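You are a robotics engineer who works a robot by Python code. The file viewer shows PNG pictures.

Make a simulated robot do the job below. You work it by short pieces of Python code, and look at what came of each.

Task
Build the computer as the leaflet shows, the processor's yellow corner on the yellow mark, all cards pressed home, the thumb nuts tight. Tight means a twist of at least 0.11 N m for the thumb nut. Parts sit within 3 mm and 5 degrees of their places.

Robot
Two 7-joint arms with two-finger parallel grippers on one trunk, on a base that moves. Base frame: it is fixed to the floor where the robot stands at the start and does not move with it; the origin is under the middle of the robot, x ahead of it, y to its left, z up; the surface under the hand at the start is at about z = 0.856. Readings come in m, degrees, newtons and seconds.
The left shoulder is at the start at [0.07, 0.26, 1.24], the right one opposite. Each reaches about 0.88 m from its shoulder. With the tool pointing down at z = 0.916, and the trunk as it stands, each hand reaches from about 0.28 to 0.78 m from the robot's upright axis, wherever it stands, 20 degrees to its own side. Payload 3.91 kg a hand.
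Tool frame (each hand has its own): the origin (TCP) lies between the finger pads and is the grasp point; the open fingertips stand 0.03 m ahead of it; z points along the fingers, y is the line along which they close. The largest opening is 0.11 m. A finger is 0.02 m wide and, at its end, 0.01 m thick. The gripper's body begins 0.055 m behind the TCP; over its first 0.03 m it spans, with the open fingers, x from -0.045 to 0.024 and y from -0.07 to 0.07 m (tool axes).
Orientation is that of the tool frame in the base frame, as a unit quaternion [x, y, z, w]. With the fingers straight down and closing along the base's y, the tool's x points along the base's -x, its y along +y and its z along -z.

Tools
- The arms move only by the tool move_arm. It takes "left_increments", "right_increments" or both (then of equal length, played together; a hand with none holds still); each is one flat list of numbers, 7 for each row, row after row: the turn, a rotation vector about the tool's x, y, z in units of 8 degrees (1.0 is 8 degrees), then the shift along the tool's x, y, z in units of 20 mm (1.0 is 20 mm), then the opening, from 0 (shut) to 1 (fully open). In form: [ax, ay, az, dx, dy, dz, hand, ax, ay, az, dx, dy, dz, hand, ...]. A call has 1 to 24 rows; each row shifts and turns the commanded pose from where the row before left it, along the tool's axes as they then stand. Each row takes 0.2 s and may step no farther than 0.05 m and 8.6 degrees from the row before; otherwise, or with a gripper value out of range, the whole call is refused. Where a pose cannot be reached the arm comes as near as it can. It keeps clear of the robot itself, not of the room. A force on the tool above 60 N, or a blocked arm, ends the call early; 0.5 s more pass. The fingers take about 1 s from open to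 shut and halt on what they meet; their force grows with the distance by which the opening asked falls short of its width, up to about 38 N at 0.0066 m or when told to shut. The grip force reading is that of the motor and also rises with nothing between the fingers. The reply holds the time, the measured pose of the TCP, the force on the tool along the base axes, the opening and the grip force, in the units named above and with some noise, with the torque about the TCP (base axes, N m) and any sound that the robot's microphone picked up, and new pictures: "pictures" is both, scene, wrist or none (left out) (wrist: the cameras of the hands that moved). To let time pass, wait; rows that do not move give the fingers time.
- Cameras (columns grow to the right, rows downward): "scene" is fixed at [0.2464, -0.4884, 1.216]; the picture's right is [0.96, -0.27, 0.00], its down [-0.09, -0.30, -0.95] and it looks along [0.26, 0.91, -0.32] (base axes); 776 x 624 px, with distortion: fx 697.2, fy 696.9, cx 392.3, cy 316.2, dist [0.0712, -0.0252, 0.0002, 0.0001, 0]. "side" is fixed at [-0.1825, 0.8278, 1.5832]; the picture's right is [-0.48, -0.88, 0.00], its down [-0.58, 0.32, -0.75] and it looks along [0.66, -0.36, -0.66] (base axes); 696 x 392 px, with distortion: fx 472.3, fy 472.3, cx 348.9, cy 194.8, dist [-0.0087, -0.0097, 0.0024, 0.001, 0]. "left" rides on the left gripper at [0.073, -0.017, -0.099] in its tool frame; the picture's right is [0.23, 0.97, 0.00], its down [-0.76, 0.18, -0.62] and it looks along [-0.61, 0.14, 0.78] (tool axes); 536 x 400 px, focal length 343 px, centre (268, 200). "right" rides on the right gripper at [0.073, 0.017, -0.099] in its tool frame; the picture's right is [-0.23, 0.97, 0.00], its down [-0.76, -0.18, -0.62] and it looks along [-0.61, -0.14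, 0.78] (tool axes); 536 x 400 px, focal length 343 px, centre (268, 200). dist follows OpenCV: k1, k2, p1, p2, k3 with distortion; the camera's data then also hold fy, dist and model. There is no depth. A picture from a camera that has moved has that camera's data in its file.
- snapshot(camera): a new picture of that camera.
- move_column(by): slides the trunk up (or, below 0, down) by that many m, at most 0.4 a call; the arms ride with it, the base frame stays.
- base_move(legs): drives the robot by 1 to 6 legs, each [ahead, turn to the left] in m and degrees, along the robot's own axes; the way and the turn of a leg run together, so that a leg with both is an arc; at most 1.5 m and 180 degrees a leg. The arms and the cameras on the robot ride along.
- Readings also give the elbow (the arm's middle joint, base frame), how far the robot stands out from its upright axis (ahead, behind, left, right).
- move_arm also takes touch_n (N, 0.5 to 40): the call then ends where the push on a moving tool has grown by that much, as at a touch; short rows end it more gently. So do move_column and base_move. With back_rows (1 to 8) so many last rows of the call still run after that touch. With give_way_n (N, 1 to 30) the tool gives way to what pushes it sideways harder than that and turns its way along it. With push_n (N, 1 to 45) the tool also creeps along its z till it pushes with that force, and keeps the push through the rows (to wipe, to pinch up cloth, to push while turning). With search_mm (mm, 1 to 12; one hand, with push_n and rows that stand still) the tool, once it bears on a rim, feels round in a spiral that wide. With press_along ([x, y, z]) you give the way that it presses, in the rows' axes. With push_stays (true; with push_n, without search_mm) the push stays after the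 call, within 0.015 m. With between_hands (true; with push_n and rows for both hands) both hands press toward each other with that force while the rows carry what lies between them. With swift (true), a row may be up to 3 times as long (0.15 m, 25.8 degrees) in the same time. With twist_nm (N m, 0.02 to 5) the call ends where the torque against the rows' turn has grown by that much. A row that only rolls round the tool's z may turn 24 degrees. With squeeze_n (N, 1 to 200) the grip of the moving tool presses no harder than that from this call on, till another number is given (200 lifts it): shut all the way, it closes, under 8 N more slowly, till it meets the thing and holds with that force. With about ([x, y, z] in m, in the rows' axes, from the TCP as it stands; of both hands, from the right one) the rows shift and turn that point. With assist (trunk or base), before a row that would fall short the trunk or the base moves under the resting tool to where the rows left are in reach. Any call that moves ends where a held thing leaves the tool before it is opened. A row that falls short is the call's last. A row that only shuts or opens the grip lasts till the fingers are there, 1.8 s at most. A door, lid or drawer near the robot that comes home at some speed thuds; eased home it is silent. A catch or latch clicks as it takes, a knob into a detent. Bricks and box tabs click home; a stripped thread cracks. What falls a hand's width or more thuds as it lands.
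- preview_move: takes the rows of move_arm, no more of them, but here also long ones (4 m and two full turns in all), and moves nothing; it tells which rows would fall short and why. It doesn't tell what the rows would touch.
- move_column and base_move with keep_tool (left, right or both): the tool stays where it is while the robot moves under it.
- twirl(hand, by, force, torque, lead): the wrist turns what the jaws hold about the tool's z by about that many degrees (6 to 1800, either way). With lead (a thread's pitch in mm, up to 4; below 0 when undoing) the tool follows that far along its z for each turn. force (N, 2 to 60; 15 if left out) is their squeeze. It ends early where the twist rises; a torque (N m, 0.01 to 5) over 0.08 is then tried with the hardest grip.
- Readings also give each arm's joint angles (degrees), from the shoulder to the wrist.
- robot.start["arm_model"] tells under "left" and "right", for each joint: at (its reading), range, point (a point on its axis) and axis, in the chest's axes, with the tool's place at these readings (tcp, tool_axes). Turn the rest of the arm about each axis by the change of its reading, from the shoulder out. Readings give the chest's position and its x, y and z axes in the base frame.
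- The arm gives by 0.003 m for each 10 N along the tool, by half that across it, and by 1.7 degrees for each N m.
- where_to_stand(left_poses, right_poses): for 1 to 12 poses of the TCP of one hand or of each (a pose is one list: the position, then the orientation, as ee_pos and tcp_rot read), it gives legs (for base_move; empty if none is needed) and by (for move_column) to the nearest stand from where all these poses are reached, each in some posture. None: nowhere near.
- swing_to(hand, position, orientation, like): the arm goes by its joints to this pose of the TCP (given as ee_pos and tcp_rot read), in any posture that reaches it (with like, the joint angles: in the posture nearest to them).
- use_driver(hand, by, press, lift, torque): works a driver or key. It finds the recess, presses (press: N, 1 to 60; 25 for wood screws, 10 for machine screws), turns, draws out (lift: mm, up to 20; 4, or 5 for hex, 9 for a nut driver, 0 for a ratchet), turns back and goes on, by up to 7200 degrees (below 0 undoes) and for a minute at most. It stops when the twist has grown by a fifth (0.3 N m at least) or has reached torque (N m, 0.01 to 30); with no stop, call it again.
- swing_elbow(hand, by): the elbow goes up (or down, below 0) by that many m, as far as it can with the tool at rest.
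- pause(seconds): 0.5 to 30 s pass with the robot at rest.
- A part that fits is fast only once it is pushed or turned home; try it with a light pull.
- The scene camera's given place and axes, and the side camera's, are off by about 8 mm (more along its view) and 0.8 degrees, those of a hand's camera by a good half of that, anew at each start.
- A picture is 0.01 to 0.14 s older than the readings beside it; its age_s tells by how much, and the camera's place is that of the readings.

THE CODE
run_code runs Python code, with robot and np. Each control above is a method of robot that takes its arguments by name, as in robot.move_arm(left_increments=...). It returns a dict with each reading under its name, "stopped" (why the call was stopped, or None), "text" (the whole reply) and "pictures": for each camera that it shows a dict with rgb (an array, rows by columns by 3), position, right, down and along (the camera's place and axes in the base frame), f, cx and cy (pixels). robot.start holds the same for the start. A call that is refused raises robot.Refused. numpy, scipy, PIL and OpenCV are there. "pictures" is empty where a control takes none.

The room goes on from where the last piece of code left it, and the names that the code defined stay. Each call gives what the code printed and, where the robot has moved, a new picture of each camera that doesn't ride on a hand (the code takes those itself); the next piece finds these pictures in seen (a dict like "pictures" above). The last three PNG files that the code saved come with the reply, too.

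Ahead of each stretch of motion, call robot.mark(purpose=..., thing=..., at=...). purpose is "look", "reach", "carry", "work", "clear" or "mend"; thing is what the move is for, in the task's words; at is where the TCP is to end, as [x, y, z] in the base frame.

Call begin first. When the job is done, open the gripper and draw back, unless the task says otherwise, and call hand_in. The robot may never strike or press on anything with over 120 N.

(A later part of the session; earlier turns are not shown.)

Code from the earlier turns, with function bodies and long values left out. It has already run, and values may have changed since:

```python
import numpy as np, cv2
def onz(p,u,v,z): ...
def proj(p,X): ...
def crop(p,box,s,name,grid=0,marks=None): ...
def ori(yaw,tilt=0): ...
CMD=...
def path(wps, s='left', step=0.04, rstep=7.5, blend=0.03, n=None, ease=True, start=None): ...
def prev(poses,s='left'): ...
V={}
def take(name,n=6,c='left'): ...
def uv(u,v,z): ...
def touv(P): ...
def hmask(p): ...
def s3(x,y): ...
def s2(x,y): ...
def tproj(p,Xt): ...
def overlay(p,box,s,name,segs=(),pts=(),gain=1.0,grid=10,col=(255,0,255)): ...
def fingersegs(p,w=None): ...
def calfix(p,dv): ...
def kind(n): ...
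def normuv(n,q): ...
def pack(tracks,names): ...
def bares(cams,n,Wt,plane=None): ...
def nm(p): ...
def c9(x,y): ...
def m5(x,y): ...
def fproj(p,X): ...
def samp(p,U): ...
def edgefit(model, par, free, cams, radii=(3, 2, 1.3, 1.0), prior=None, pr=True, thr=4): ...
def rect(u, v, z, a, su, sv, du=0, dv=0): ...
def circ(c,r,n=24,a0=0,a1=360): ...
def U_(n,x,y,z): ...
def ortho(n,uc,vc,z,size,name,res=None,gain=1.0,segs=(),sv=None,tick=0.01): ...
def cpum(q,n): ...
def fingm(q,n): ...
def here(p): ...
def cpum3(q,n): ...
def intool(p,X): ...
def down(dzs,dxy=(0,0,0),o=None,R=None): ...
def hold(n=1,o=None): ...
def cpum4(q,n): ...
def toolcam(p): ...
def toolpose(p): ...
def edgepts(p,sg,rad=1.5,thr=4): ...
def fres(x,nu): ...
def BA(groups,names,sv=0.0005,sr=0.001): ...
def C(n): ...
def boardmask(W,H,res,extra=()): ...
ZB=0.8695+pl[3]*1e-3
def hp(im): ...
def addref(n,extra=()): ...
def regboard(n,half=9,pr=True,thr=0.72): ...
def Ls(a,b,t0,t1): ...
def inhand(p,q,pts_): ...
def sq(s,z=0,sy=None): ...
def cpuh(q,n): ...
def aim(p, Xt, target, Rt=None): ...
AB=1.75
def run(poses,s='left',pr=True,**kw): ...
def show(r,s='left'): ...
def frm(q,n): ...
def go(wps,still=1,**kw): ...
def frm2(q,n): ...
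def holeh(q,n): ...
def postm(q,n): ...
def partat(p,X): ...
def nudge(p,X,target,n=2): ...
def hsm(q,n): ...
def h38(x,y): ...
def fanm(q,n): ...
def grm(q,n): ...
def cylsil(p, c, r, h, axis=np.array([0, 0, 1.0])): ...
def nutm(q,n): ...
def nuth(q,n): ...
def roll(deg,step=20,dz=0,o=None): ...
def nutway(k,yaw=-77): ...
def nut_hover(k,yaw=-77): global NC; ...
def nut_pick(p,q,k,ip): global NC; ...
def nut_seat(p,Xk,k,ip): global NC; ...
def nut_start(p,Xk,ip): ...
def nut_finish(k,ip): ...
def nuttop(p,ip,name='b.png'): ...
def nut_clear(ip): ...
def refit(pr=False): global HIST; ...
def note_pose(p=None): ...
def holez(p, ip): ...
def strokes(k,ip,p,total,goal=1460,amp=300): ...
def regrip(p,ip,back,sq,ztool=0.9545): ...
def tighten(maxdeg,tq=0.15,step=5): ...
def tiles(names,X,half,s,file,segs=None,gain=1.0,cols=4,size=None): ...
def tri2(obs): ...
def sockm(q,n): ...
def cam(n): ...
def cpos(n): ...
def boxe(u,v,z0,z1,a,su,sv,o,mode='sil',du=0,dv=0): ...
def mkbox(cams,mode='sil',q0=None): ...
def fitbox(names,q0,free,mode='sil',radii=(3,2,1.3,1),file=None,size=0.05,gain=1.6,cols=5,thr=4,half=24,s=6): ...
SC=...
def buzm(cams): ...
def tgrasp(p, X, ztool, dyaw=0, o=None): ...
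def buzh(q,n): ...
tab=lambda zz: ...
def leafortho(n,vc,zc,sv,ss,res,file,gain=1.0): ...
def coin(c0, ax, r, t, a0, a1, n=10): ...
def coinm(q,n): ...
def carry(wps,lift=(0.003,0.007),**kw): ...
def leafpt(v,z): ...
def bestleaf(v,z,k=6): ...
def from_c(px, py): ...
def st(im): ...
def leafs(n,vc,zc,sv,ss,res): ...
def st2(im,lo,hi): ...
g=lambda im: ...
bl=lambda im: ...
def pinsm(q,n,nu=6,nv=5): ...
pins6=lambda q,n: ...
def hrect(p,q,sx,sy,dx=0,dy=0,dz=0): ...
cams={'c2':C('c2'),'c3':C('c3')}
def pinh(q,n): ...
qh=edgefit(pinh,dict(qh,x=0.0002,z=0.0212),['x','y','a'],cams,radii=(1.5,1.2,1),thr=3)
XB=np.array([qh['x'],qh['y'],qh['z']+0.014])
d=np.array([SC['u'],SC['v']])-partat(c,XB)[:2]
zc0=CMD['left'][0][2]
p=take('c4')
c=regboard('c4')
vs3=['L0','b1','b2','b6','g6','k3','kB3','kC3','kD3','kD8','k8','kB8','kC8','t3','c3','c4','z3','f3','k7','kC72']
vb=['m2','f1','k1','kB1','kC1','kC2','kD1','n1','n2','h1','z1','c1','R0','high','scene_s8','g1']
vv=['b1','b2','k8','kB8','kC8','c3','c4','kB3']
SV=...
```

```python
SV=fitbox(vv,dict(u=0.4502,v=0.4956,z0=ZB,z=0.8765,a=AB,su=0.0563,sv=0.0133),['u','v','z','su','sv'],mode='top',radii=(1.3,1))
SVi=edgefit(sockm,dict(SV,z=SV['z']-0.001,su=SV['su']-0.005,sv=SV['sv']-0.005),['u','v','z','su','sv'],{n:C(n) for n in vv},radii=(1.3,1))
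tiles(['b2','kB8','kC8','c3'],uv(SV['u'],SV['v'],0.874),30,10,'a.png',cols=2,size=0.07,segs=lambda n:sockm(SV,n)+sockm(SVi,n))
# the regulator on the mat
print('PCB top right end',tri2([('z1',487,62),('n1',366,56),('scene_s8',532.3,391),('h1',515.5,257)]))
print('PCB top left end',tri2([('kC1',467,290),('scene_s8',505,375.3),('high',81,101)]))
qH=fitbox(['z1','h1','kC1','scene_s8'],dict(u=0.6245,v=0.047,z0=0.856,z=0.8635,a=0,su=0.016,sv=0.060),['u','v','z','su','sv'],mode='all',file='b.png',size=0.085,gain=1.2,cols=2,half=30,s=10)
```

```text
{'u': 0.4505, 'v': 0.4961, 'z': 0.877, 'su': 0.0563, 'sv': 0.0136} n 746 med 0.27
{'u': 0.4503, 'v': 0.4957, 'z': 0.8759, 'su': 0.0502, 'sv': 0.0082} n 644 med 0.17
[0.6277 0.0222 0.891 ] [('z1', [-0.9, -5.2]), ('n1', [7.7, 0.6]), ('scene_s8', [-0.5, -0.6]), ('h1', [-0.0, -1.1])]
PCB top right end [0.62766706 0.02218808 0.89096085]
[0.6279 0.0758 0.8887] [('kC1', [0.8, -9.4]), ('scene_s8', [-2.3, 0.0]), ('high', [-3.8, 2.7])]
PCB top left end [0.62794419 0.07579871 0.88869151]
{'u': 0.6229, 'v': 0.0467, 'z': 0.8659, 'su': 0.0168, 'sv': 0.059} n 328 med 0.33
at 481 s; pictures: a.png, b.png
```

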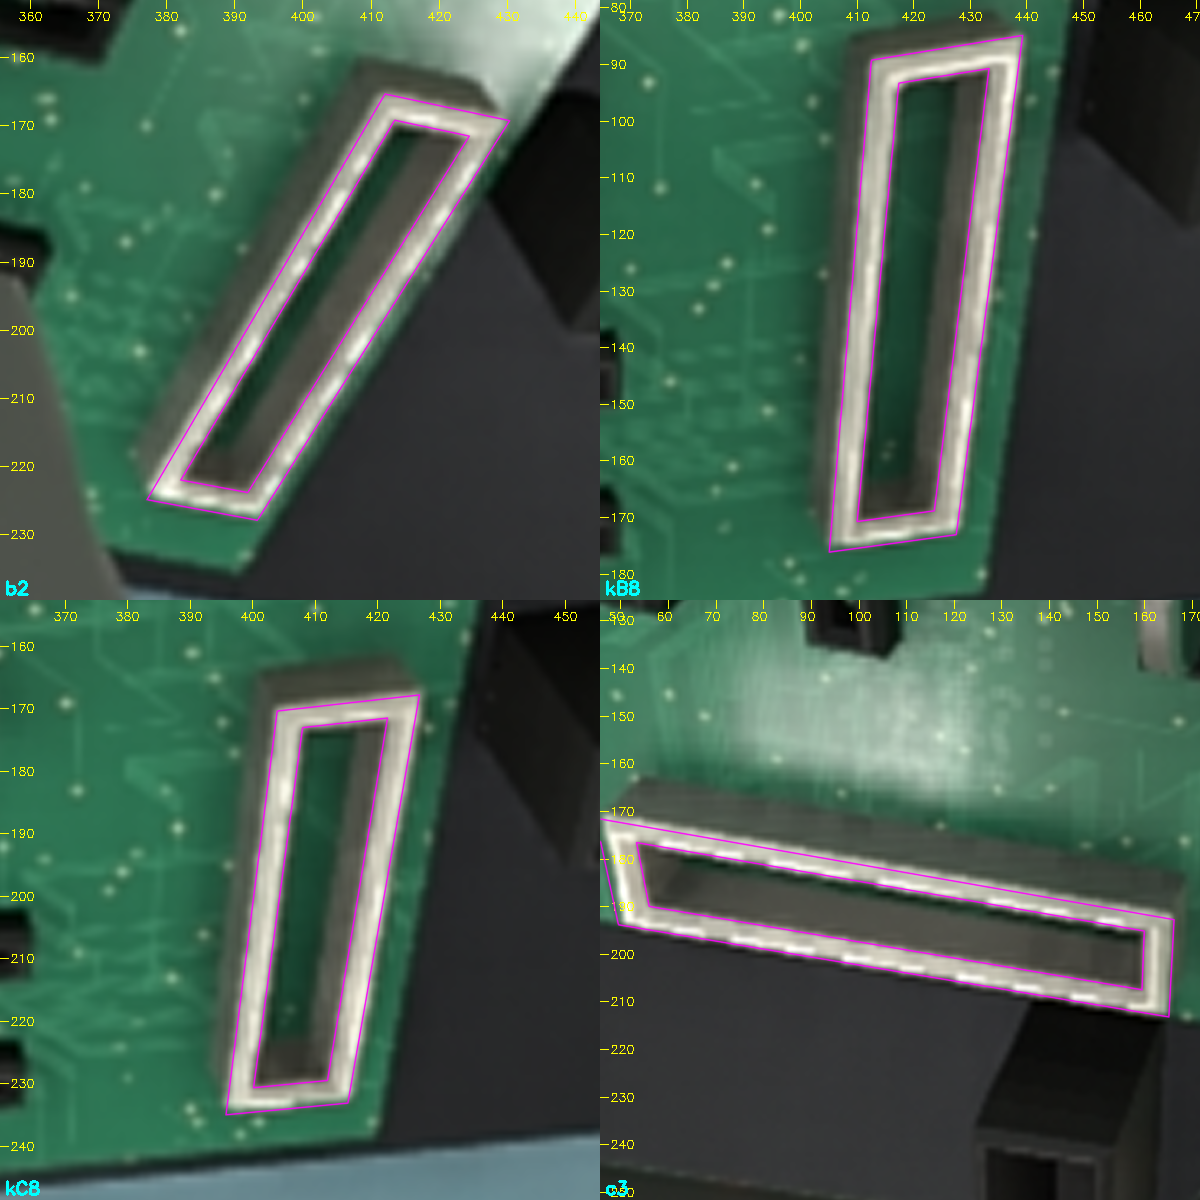

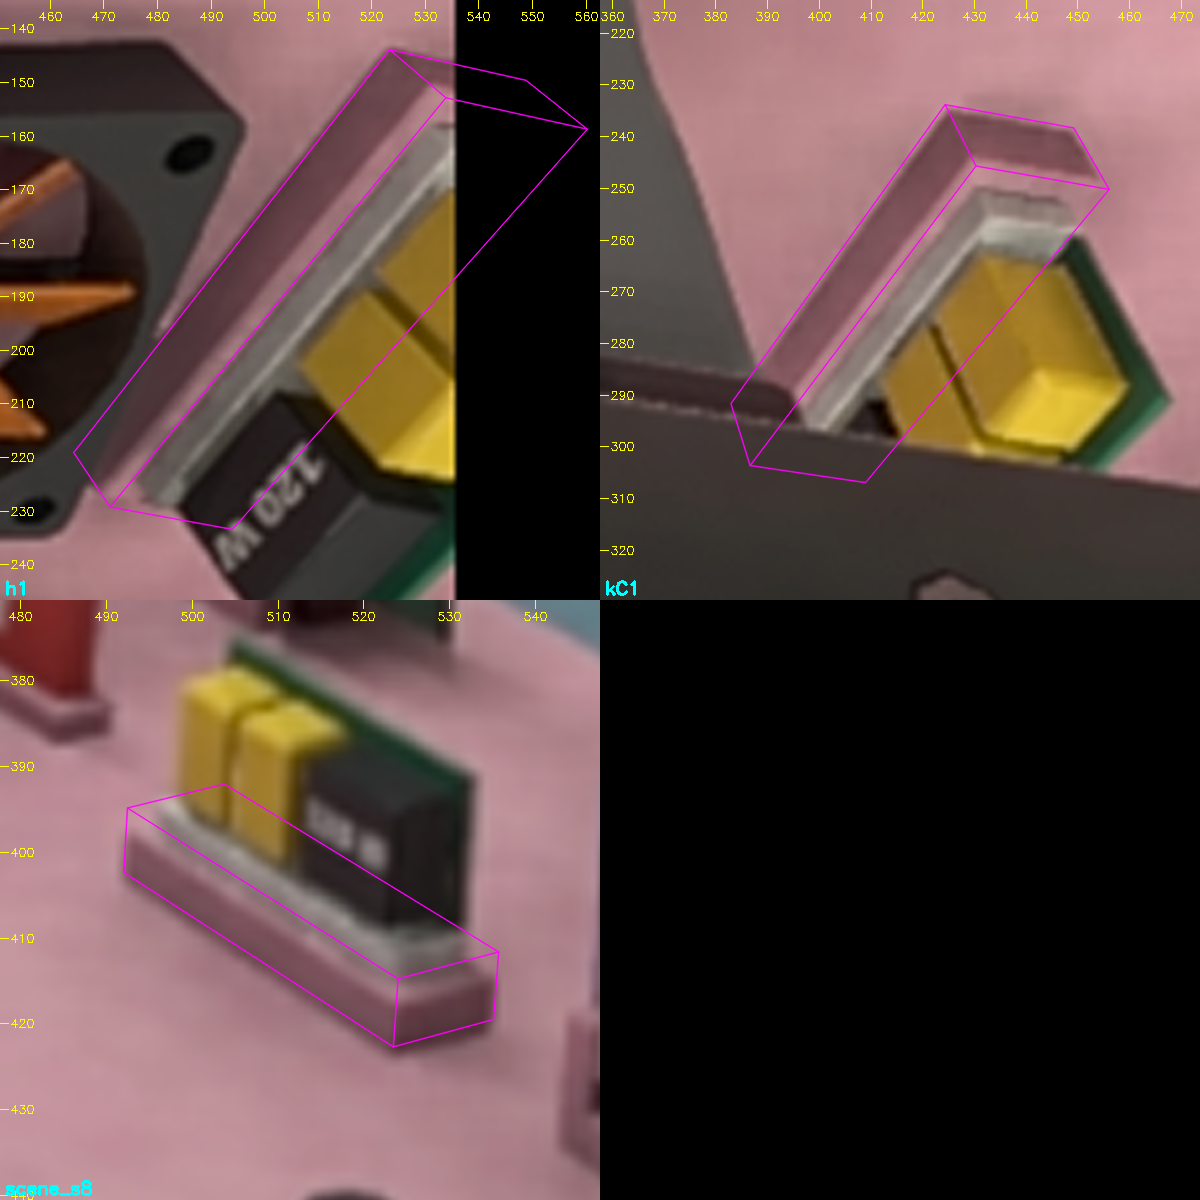

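```python
crop(V['scene_s8'],[540,305,720,480],7,'a.png',10)
vb=['L0','b1','b2','kB3','kB8','kC8','z3','z4','c3','kD3','k3','scene_s8']
tiles(vb,uv(0.467,0.445,0.878),24,7,'b.png',cols=4,gain=2.2,size=0.12)
tiles(vb,uv(0.545,0.445,0.878),24,7,'c.png',cols=4,gain=2.2,size=0.12)
```

```text
at 481 s; pictures: a.png, b.png, c.png
```

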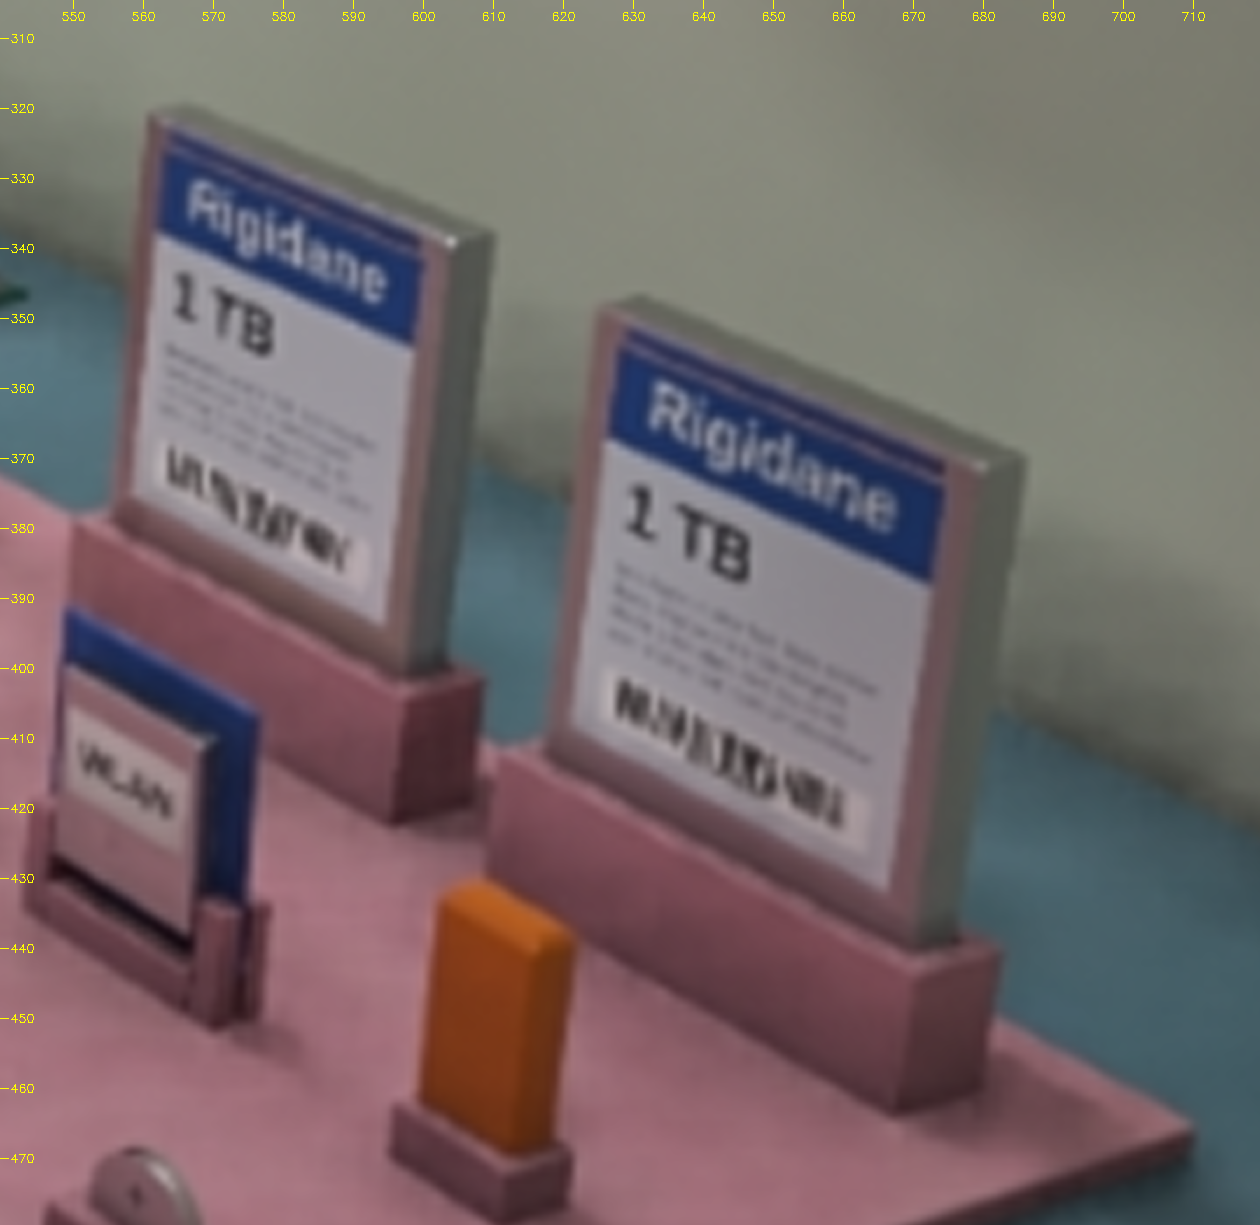

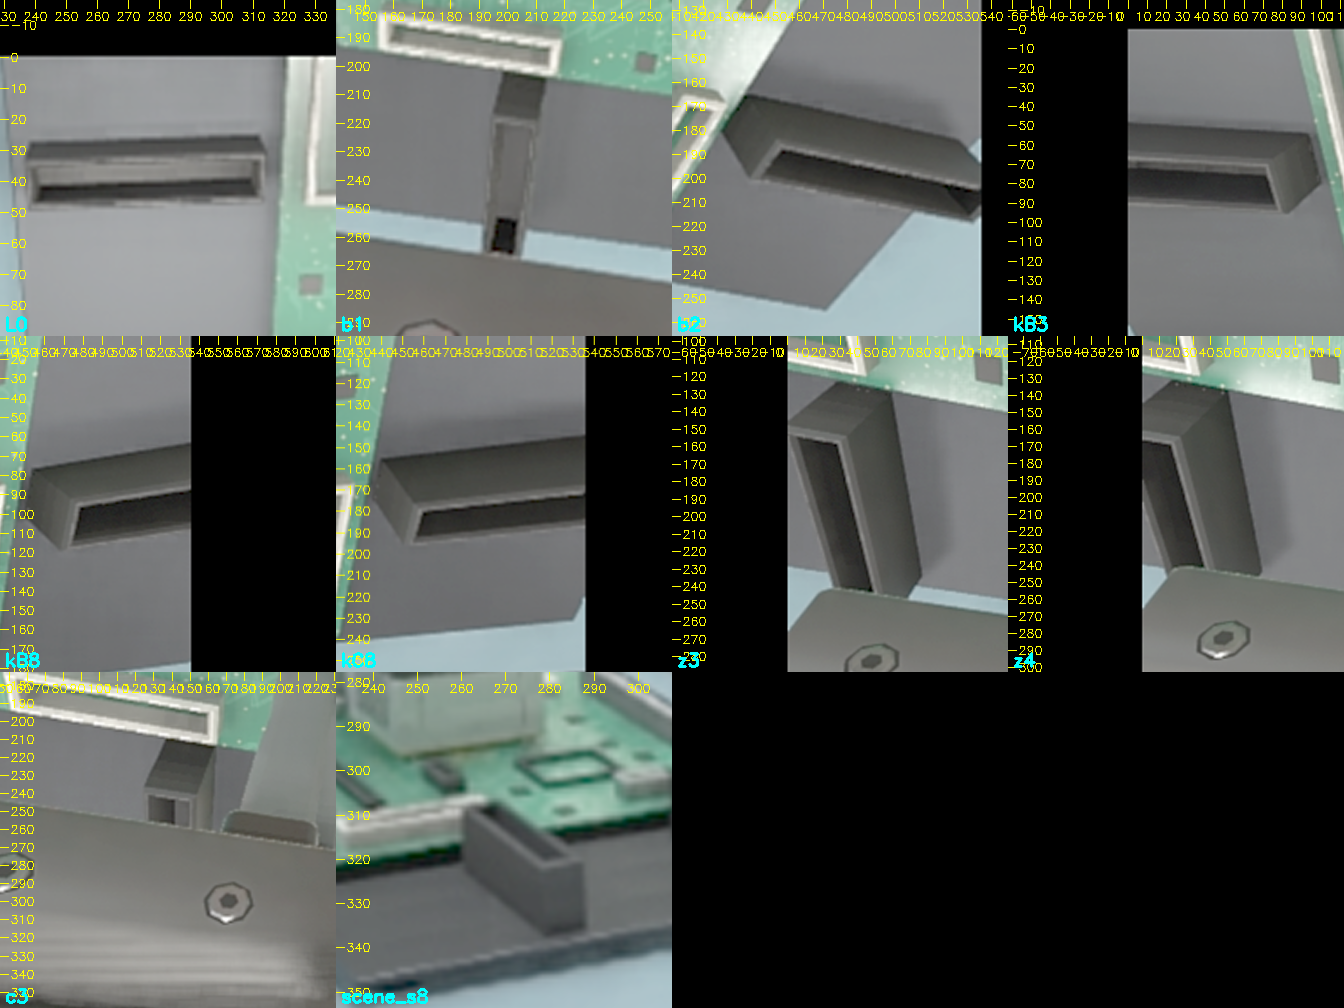

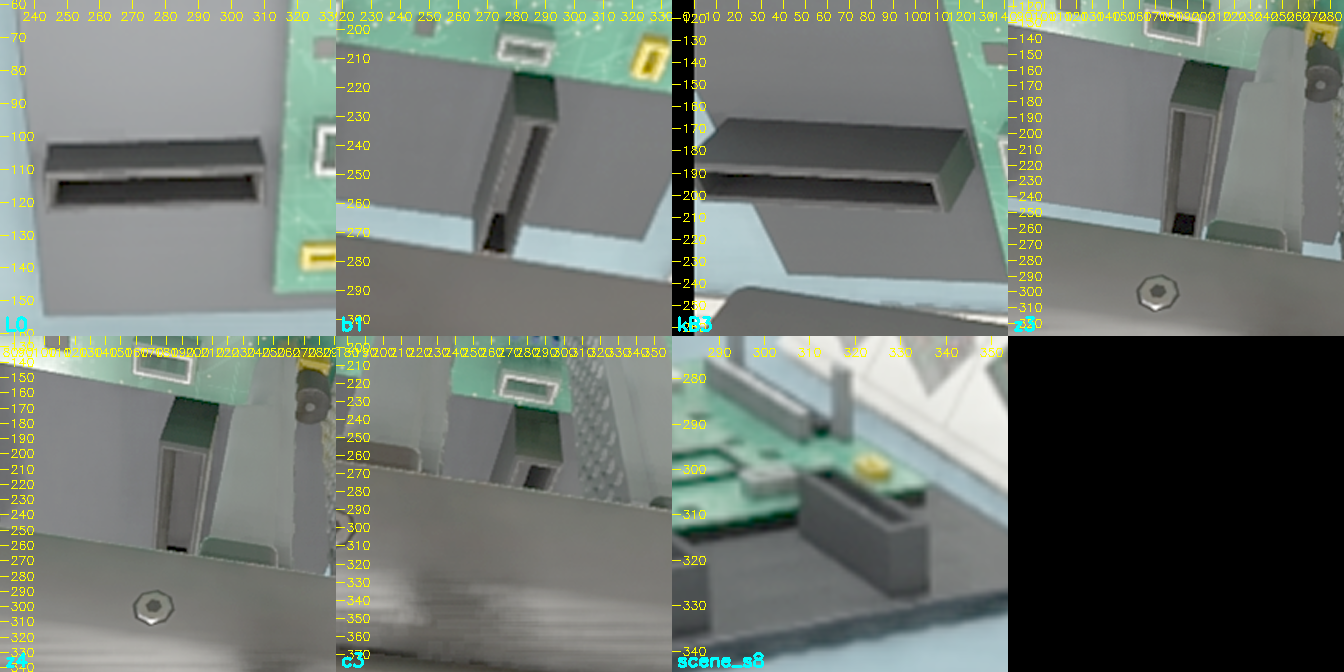

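```python
print(tri2([('L0',314,30.5),('b1',194,217),('b2',439.5,201),('z3',2,153),('kC8',454.5,196.5)]))
print(tri2([('L0',312.5,46),('b1',208.5,219.5),('b2',447,184),('z3',33.5,156),('kB3',81,93),('kC8',457,178)]))
D1=fitbox(['L0','b1','b2','kB3','kB8','kC8','z3','z4'],dict(u=0.4665,v=0.4445,z0=0.860,z=0.885,a=AB,su=0.014,sv=0.076),['u','v','z','z0','su','sv'],file='a.png',size=0.12,gain=2.2,cols=4,half=24,s=7,thr=2.5)
D2=fitbox(['L0','b1','kB3','z3','z4','high'],dict(u=0.5445,v=0.4468,z0=0.860,z=0.885,a=AB,su=0.014,sv=0.076),['u','v','z','z0','su','sv'],file='b.png',size=0.12,gain=2.2,cols=3,half=24,s=7,thr=2.5)
S_=C('scene_s8')
for (xb,yb),(xt,yt) in [((595,422),(595.8,402.5)),((667,463.5),(669.5,442.5))]:
    B_=onz(S_,xb,yb,0.856); zs=np.arange(0.86,0.9,0.0005); e=[np.linalg.norm(proj(S_,np.r_[B_[:2],z])[0]-[xt,yt]) for z in zs]; print(touv(B_).round(4),zs[np.argmin(e)])
for (xt,yt),(u_,v_) in [((604,339),(0.694,-0.013)),((679.5,371),(0.694,-0.113))]:
    zs=np.arange(0.93,0.97,0.002); print([(round(z,3),U_('scene_s8',xt,yt,z)[:2].tolist()) for z in zs[6:16:2]])
```

```text
[0.4606 0.4735 0.8838] [('L0', [-0.8, 0.1]), ('b1', [0.3, 1.1]), ('b2', [1.3, -0.4]), ('z3', [-4.3, -2.8]), ('kC8', [-1.9, -1.0])]
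[0.46058222 0.47348198 0.88384642]
[0.4741 0.4742 0.8828] [('L0', [0.2, -0.8]), ('b1', [0.7, -0.2]), ('b2', [3.4, 0.6]), ('z3', [-2.3, -1.8]), ('kB3', [-0.1, -0.1]), ('kC8', [-1.3, -0.9])]
[0.47410565 0.47421301 0.88284841]
{'u': 0.468, 'v': 0.4449, 'z': 0.8835, 'z0': 0.8592, 'su': 0.0141, 'sv': 0.0742} n 664 med 0.28
{'u': 0.5464, 'v': 0.4451, 'z': 0.8836, 'z0': 0.8612, 'su': 0.0138, 'sv': 0.0801} n 399 med 0.23
[ 0.6873 -0.0191  0.856 ] 0.8799999999999978
[ 0.6864 -0.1192  0.856 ] 0.8794999999999978
[(np.float64(0.942), [0.7168, 0.0086]), (np.float64(0.946), [0.7087, 0.001]), (np.float64(0.95), [0.7005, -0.0067]), (np.float64(0.954), [0.6924, -0.0144]), (np.float64(0.958), [0.6842, -0.022])]
[(np.float64(0.942), [0.7166, -0.0952]), (np.float64(0.946), [0.7085, -0.1014]), (np.float64(0.95), [0.7003, -0.1076]), (np.float64(0.954), [0.6922, -0.1138]), (np.float64(0.958), [0.684, -0.12])]
at 481 s; pictures: a.png, b.png
```

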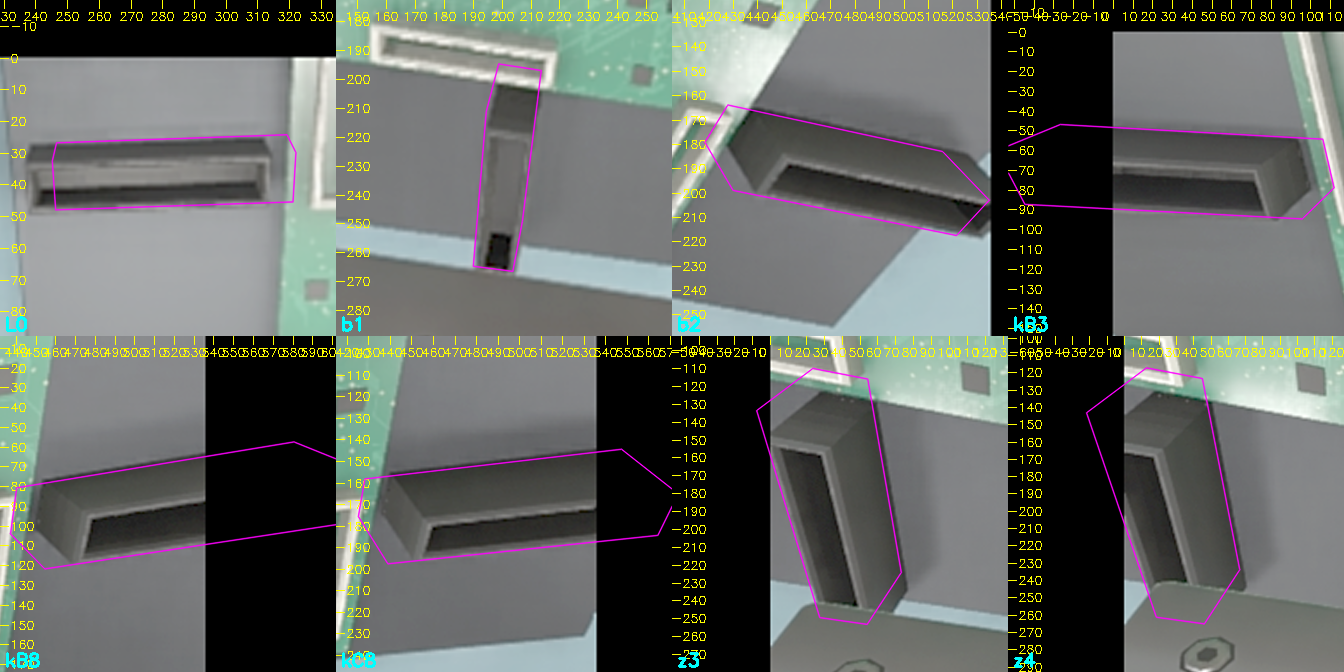

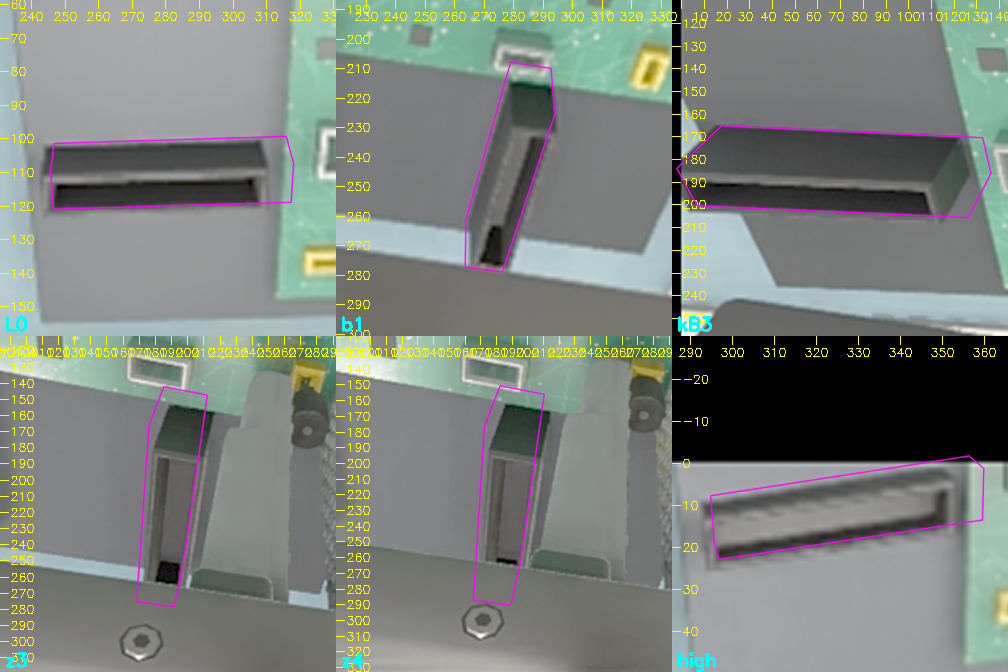

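```python
D1=fitbox(['L0','b1','b2','kB3','kB8','kC8','z3','z4'],dict(u=0.4685,v=0.4365,z0=0.860,z=0.8835,a=AB,su=0.014,sv=0.075),['u','v','z','z0','su','sv'],file='a.png',size=0.12,gain=2.2,cols=4,half=24,s=7,thr=2.5)
D2=fitbox(['L0','b1','kB3','z3','z4','high'],dict(u=0.5465,v=0.4389,z0=0.860,z=0.8835,a=AB,su=0.014,sv=0.075),['u','v','z','z0','su','sv'],thr=2.5)
robot.mark(purpose="clear",thing="blue chipset heat sink",at=uv(SC['u'],SC['v'],0.96).tolist())
run(hold(1,0.32))
HIST=[]; note_pose()
P_,R_=CMD['left']
VR=np.array([0.623,0.048,0.890])
robot.mark(purpose="reach",thing="regulator module",at=uv(VR[0],VR[1],0.906).tolist())
wps=[(P_+[0,0,0.06],None,0.32),(uv(0.56,0.33,0.975),ori(-77),0.26),(uv(VR[0]-0.001,VR[1],0.978),ori(-77),0.26),(uv(VR[0]-0.001,VR[1],0.932),ori(-77),0.26)]
prev(path(wps,step=0.045,blend=0.06))
go(wps)
p=take('v1'); here(p); note_pose(p)
c=C('v1')
overlay(c,[0,0,536,400],2.4,'b.png',grid=50)
overlay(c,[220,50,340,200],8,'c.png',gain=1.6)
```

```text
{'u': 0.4687, 'v': 0.4367, 'z': 0.8827, 'z0': 0.858, 'su': 0.0145, 'sv': 0.0763} n 799 med 0.23
{'u': 0.5473, 'v': 0.4391, 'z': 0.8837, 'z0': 0.859, 'su': 0.0122, 'sv': 0.0751} n 476 med 0.13
t=481.7 uv=[0.5248 0.5403 0.9052] ypr=[-75.37, -0.07, -0.09] dP=[-0.3  0.7  0.4] F=[-0.1, -0.4, -0.6] T=[0.02, 0.03, -0.02] w=0.0348 g=0.1 q=[64.7, 84.6, -108.8, 82.3, -45.9, 3.0, 20.1]
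refit [-0.3  0.7  0.4] [-0.08  0.07 -0.1 ]
every row is in reach
t=485.4 uv=[0.6223 0.0467 0.9328] ypr=[-77.09, -0.09, 0.07] dP=[ 0.3 -1.3  0.8] F=[-0.8, -0.4, 0.1] T=[-0.07, 0.03, 0.01] w=0.0291 g=0.1 q=[77.8, 28.3, -105.2, 81.9, -67.7, -7.8, 72.5]
tool uv [0.622  0.0471 0.9324] [-7.706e+01 -3.000e-02  1.100e-01] err vs cmd (uv mm) [-0.  -0.9  0.4]
refit [-0.1 -0.5  0.3] [-0.01 -0.06 -0.02]
at 485 s; pictures: scene, side, a.png, b.png, c.png
```

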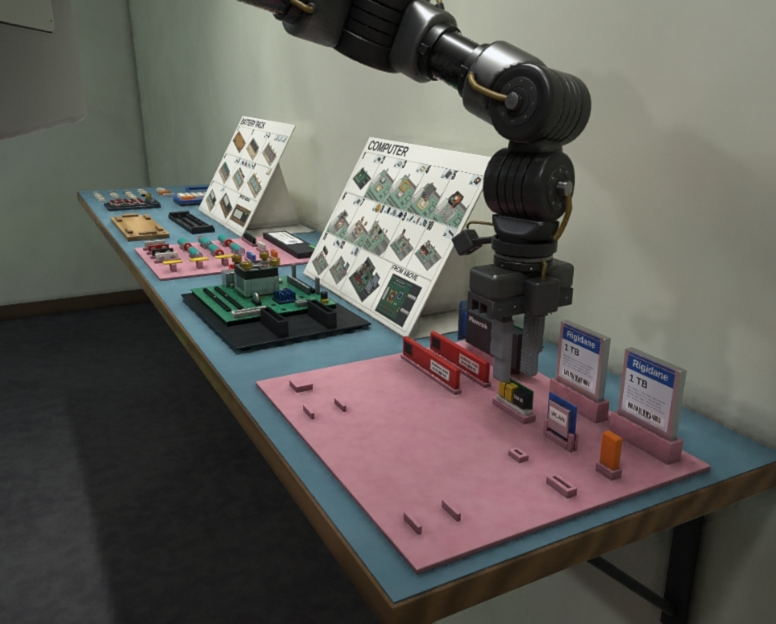

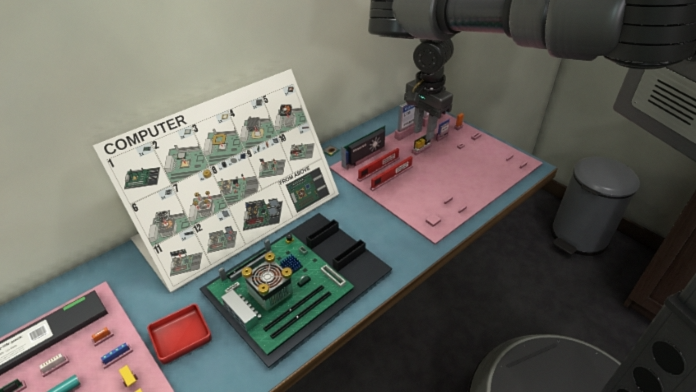

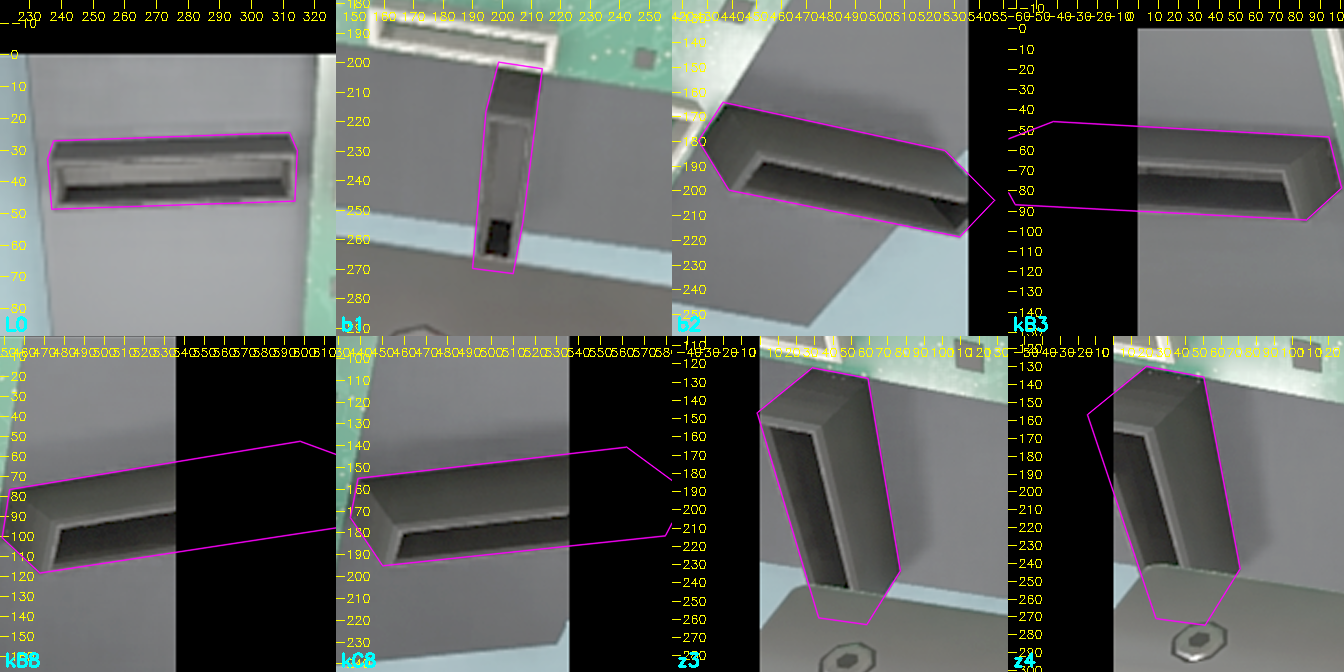

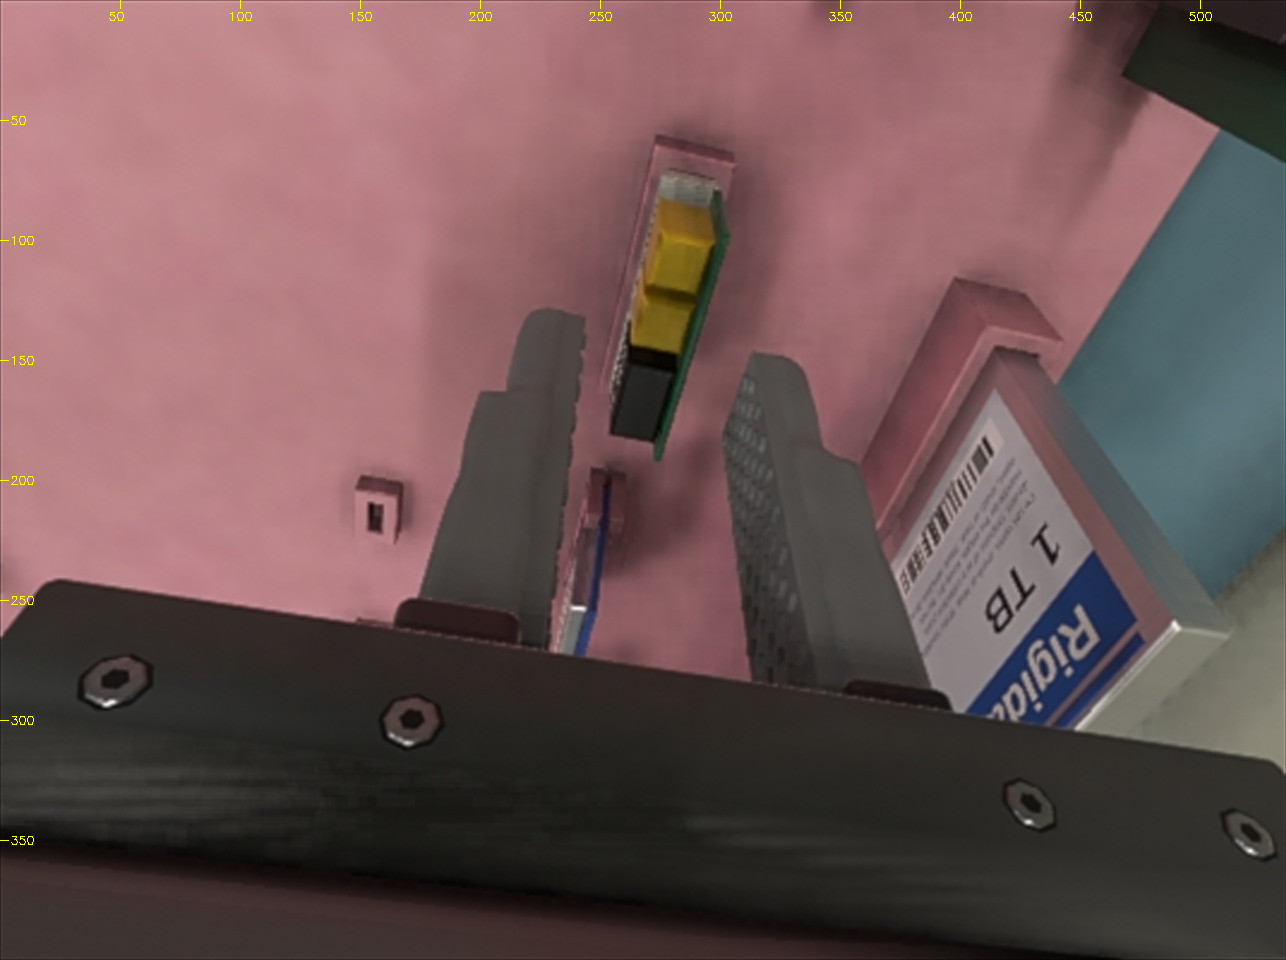

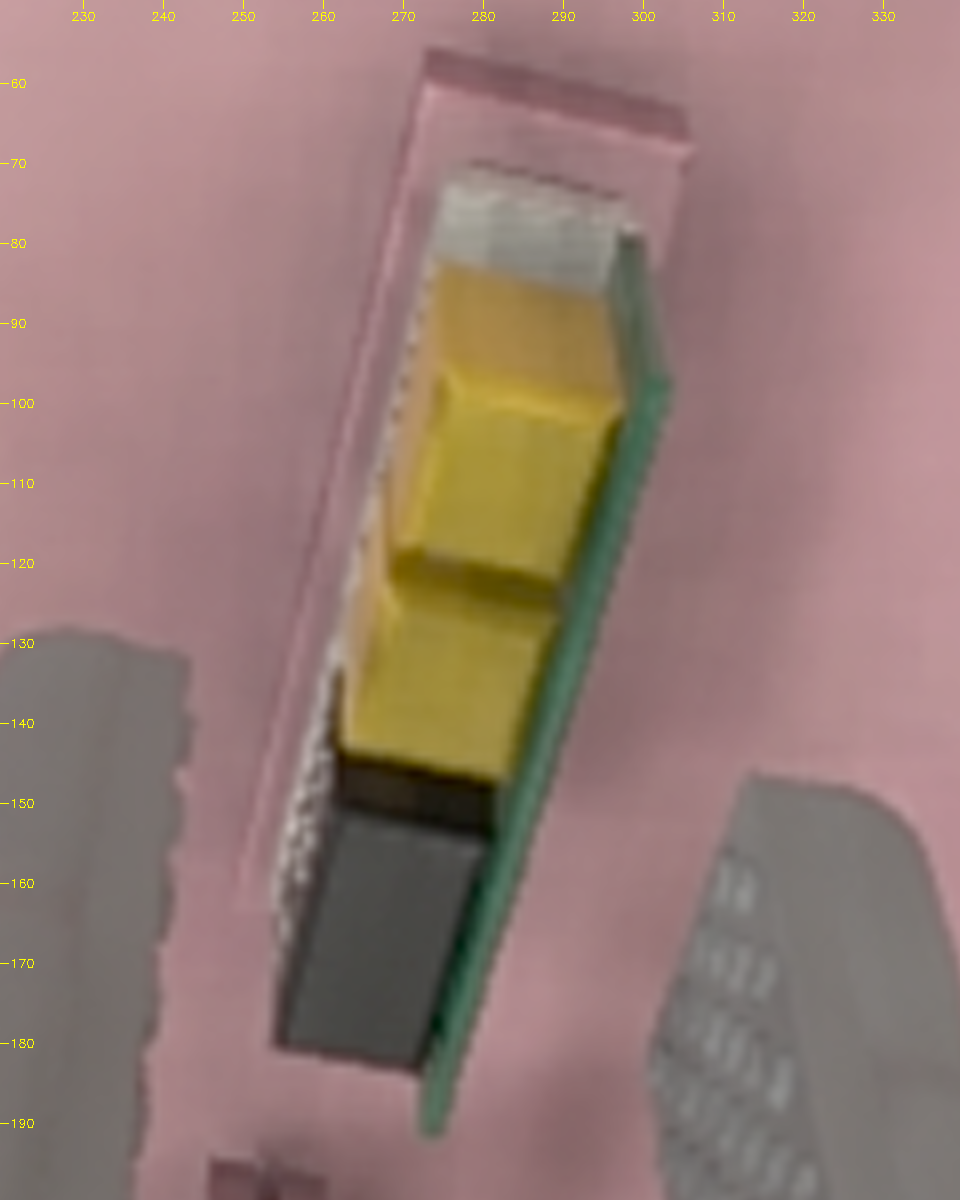

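```python
a=tri2([('v1',273.5,191.5),('z1',487,62.5),('scene_s8',532.3,391)])
b=tri2([('v1',302,97),('kC1',467,290.5),('scene_s8',505,375.3)])
print('plug near top corners',tri2([('v1',275.5,75),('kC1',432,256)]))
qH=fitbox(['v1'],dict(u=0.6235,v=0.048,z0=0.856,z=0.8635,a=0,su=0.0165,sv=0.060),['u','v','su','sv'],mode='all',radii=(3,2,1.3))
for z in (0.887,0.889,0.891): print(z,U_('v1',273.5,191.5,z),U_('v1',302,97,z))
print('slot near edge',U_('v1',278,69.7,0.8635),U_('v1',297,74,0.8635))
print('yellow top',U_('v1',275,96,0.886),U_('v1',297,100,0.886),'black top',U_('v1',254,180.5,0.886),U_('v1',272,183.5,0.886))
print('drive corner',tri2([('v1',489,260),('scene_s8',561.5,321)]))
overlay(c,[220,50,340,200],8,'c.png',mkbox({'v1':c},'all',qH)(qH,'v1'),gain=1.6)
```

```text
[0.6283 0.0209 0.8912] [('v1', [-0.4, -0.4]), ('z1', [-1.3, -1.2]), ('scene_s8', [0.7, -0.4])]
[0.6286 0.0718 0.8909] [('v1', [-0.7, 1.3]), ('kC1', [-0.6, -1.9]), ('scene_s8', [0.3, -0.6])]
[0.6174 0.0715 0.8691] [('v1', [-0.6, 0.6]), ('kC1', [0.5, -0.4])]
plug near top corners [0.61736924 0.07146296 0.86906144]
{'u': 0.6233, 'v': 0.0468, 'su': 0.0161, 'sv': 0.0597} n 188 med 0.41
0.887 [0.6293 0.0176 0.887 ] [0.6294 0.0709 0.887 ]
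0.889 [0.629 0.019 0.889] [0.629  0.0716 0.889 ]
0.891 [0.6286 0.0205 0.891 ] [0.6287 0.0724 0.891 ]
slot near edge [0.6187 0.0727 0.8635] [0.6282 0.0728 0.8635]
yellow top [0.6179 0.0683 0.886 ] [0.6278 0.0687 0.886 ] black top [0.6179 0.0216 0.886 ] [0.6275 0.0218 0.886 ]
[0.6944 0.0551 0.9537] [('v1', [-1.4, -1.4]), ('scene_s8', [0.3, -0.4])]
drive corner [0.69437575 0.05511431 0.95365197]
at 485 s; pictures: c.png
```

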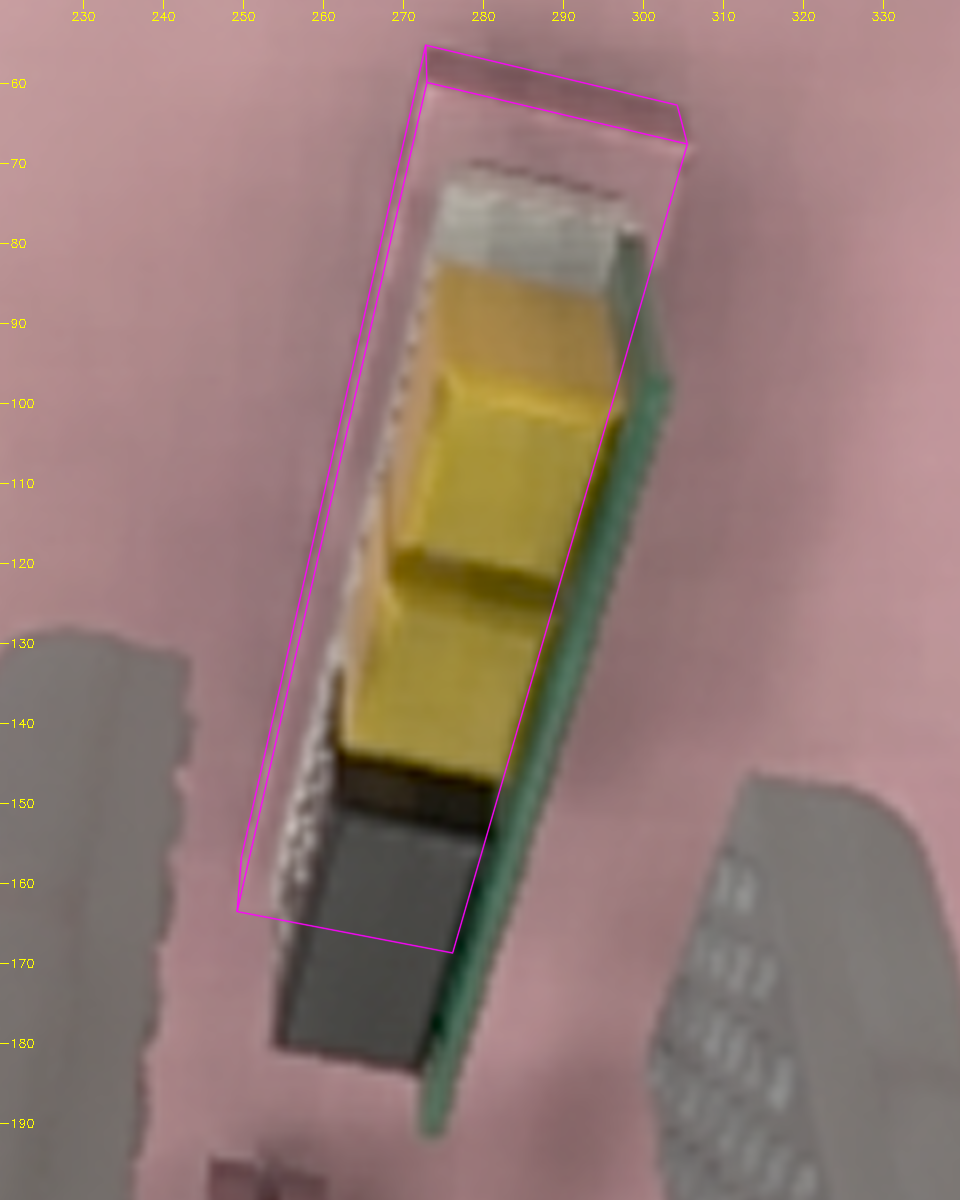

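```python
run(tgrasp(c,uv(0.6235,0.0465,0.891),0.014))
r=run(hold(1,0.0),squeeze_n=200)
p=take('v2'); here(p); note_pose(p)
overlay(C('v2'),[220,60,340,240],6,'c.png',gain=1.6)
print(r['left_gripper_width'])
```

```text
move uv mm [  1.5  -0.6 -27.4]
t=486.5 uv=[0.6242 0.0461 0.905 ] ypr=[-77.09, -0.09, 0.07] dP=[ 0.8 -0.9  0. ] F=[-0.3, -0.8, -0.9] T=[-0.03, 0.03, -0.02] w=0.0291 g=0.0 q=[75.1, 26.9, -105.8, 77.6, -65.1, -8.3, 69.6]
t=487.2 uv=[0.6238 0.0459 0.9047] ypr=[-77.18, -0.09, 0.07] dP=[ 0.5 -1.  -0.3] F=[-1.2, -0.5, 0.0] T=[0.0, 0.03, -0.06] w=0.0111 g=37.5 q=[75.0, 26.9, -105.9, 77.5, -65.1, -8.3, 69.6]
tool uv [0.6233 0.0466 0.9047] [-7.711e+01  3.000e-02  2.000e-02] err vs cmd (uv mm) [-0.1 -0.4 -0.3]
refit [-0.1 -0.1 -0.1] [ 0.01  0.02 -0.02]
0.0111
at 487 s; pictures: scene, side, c.png
```

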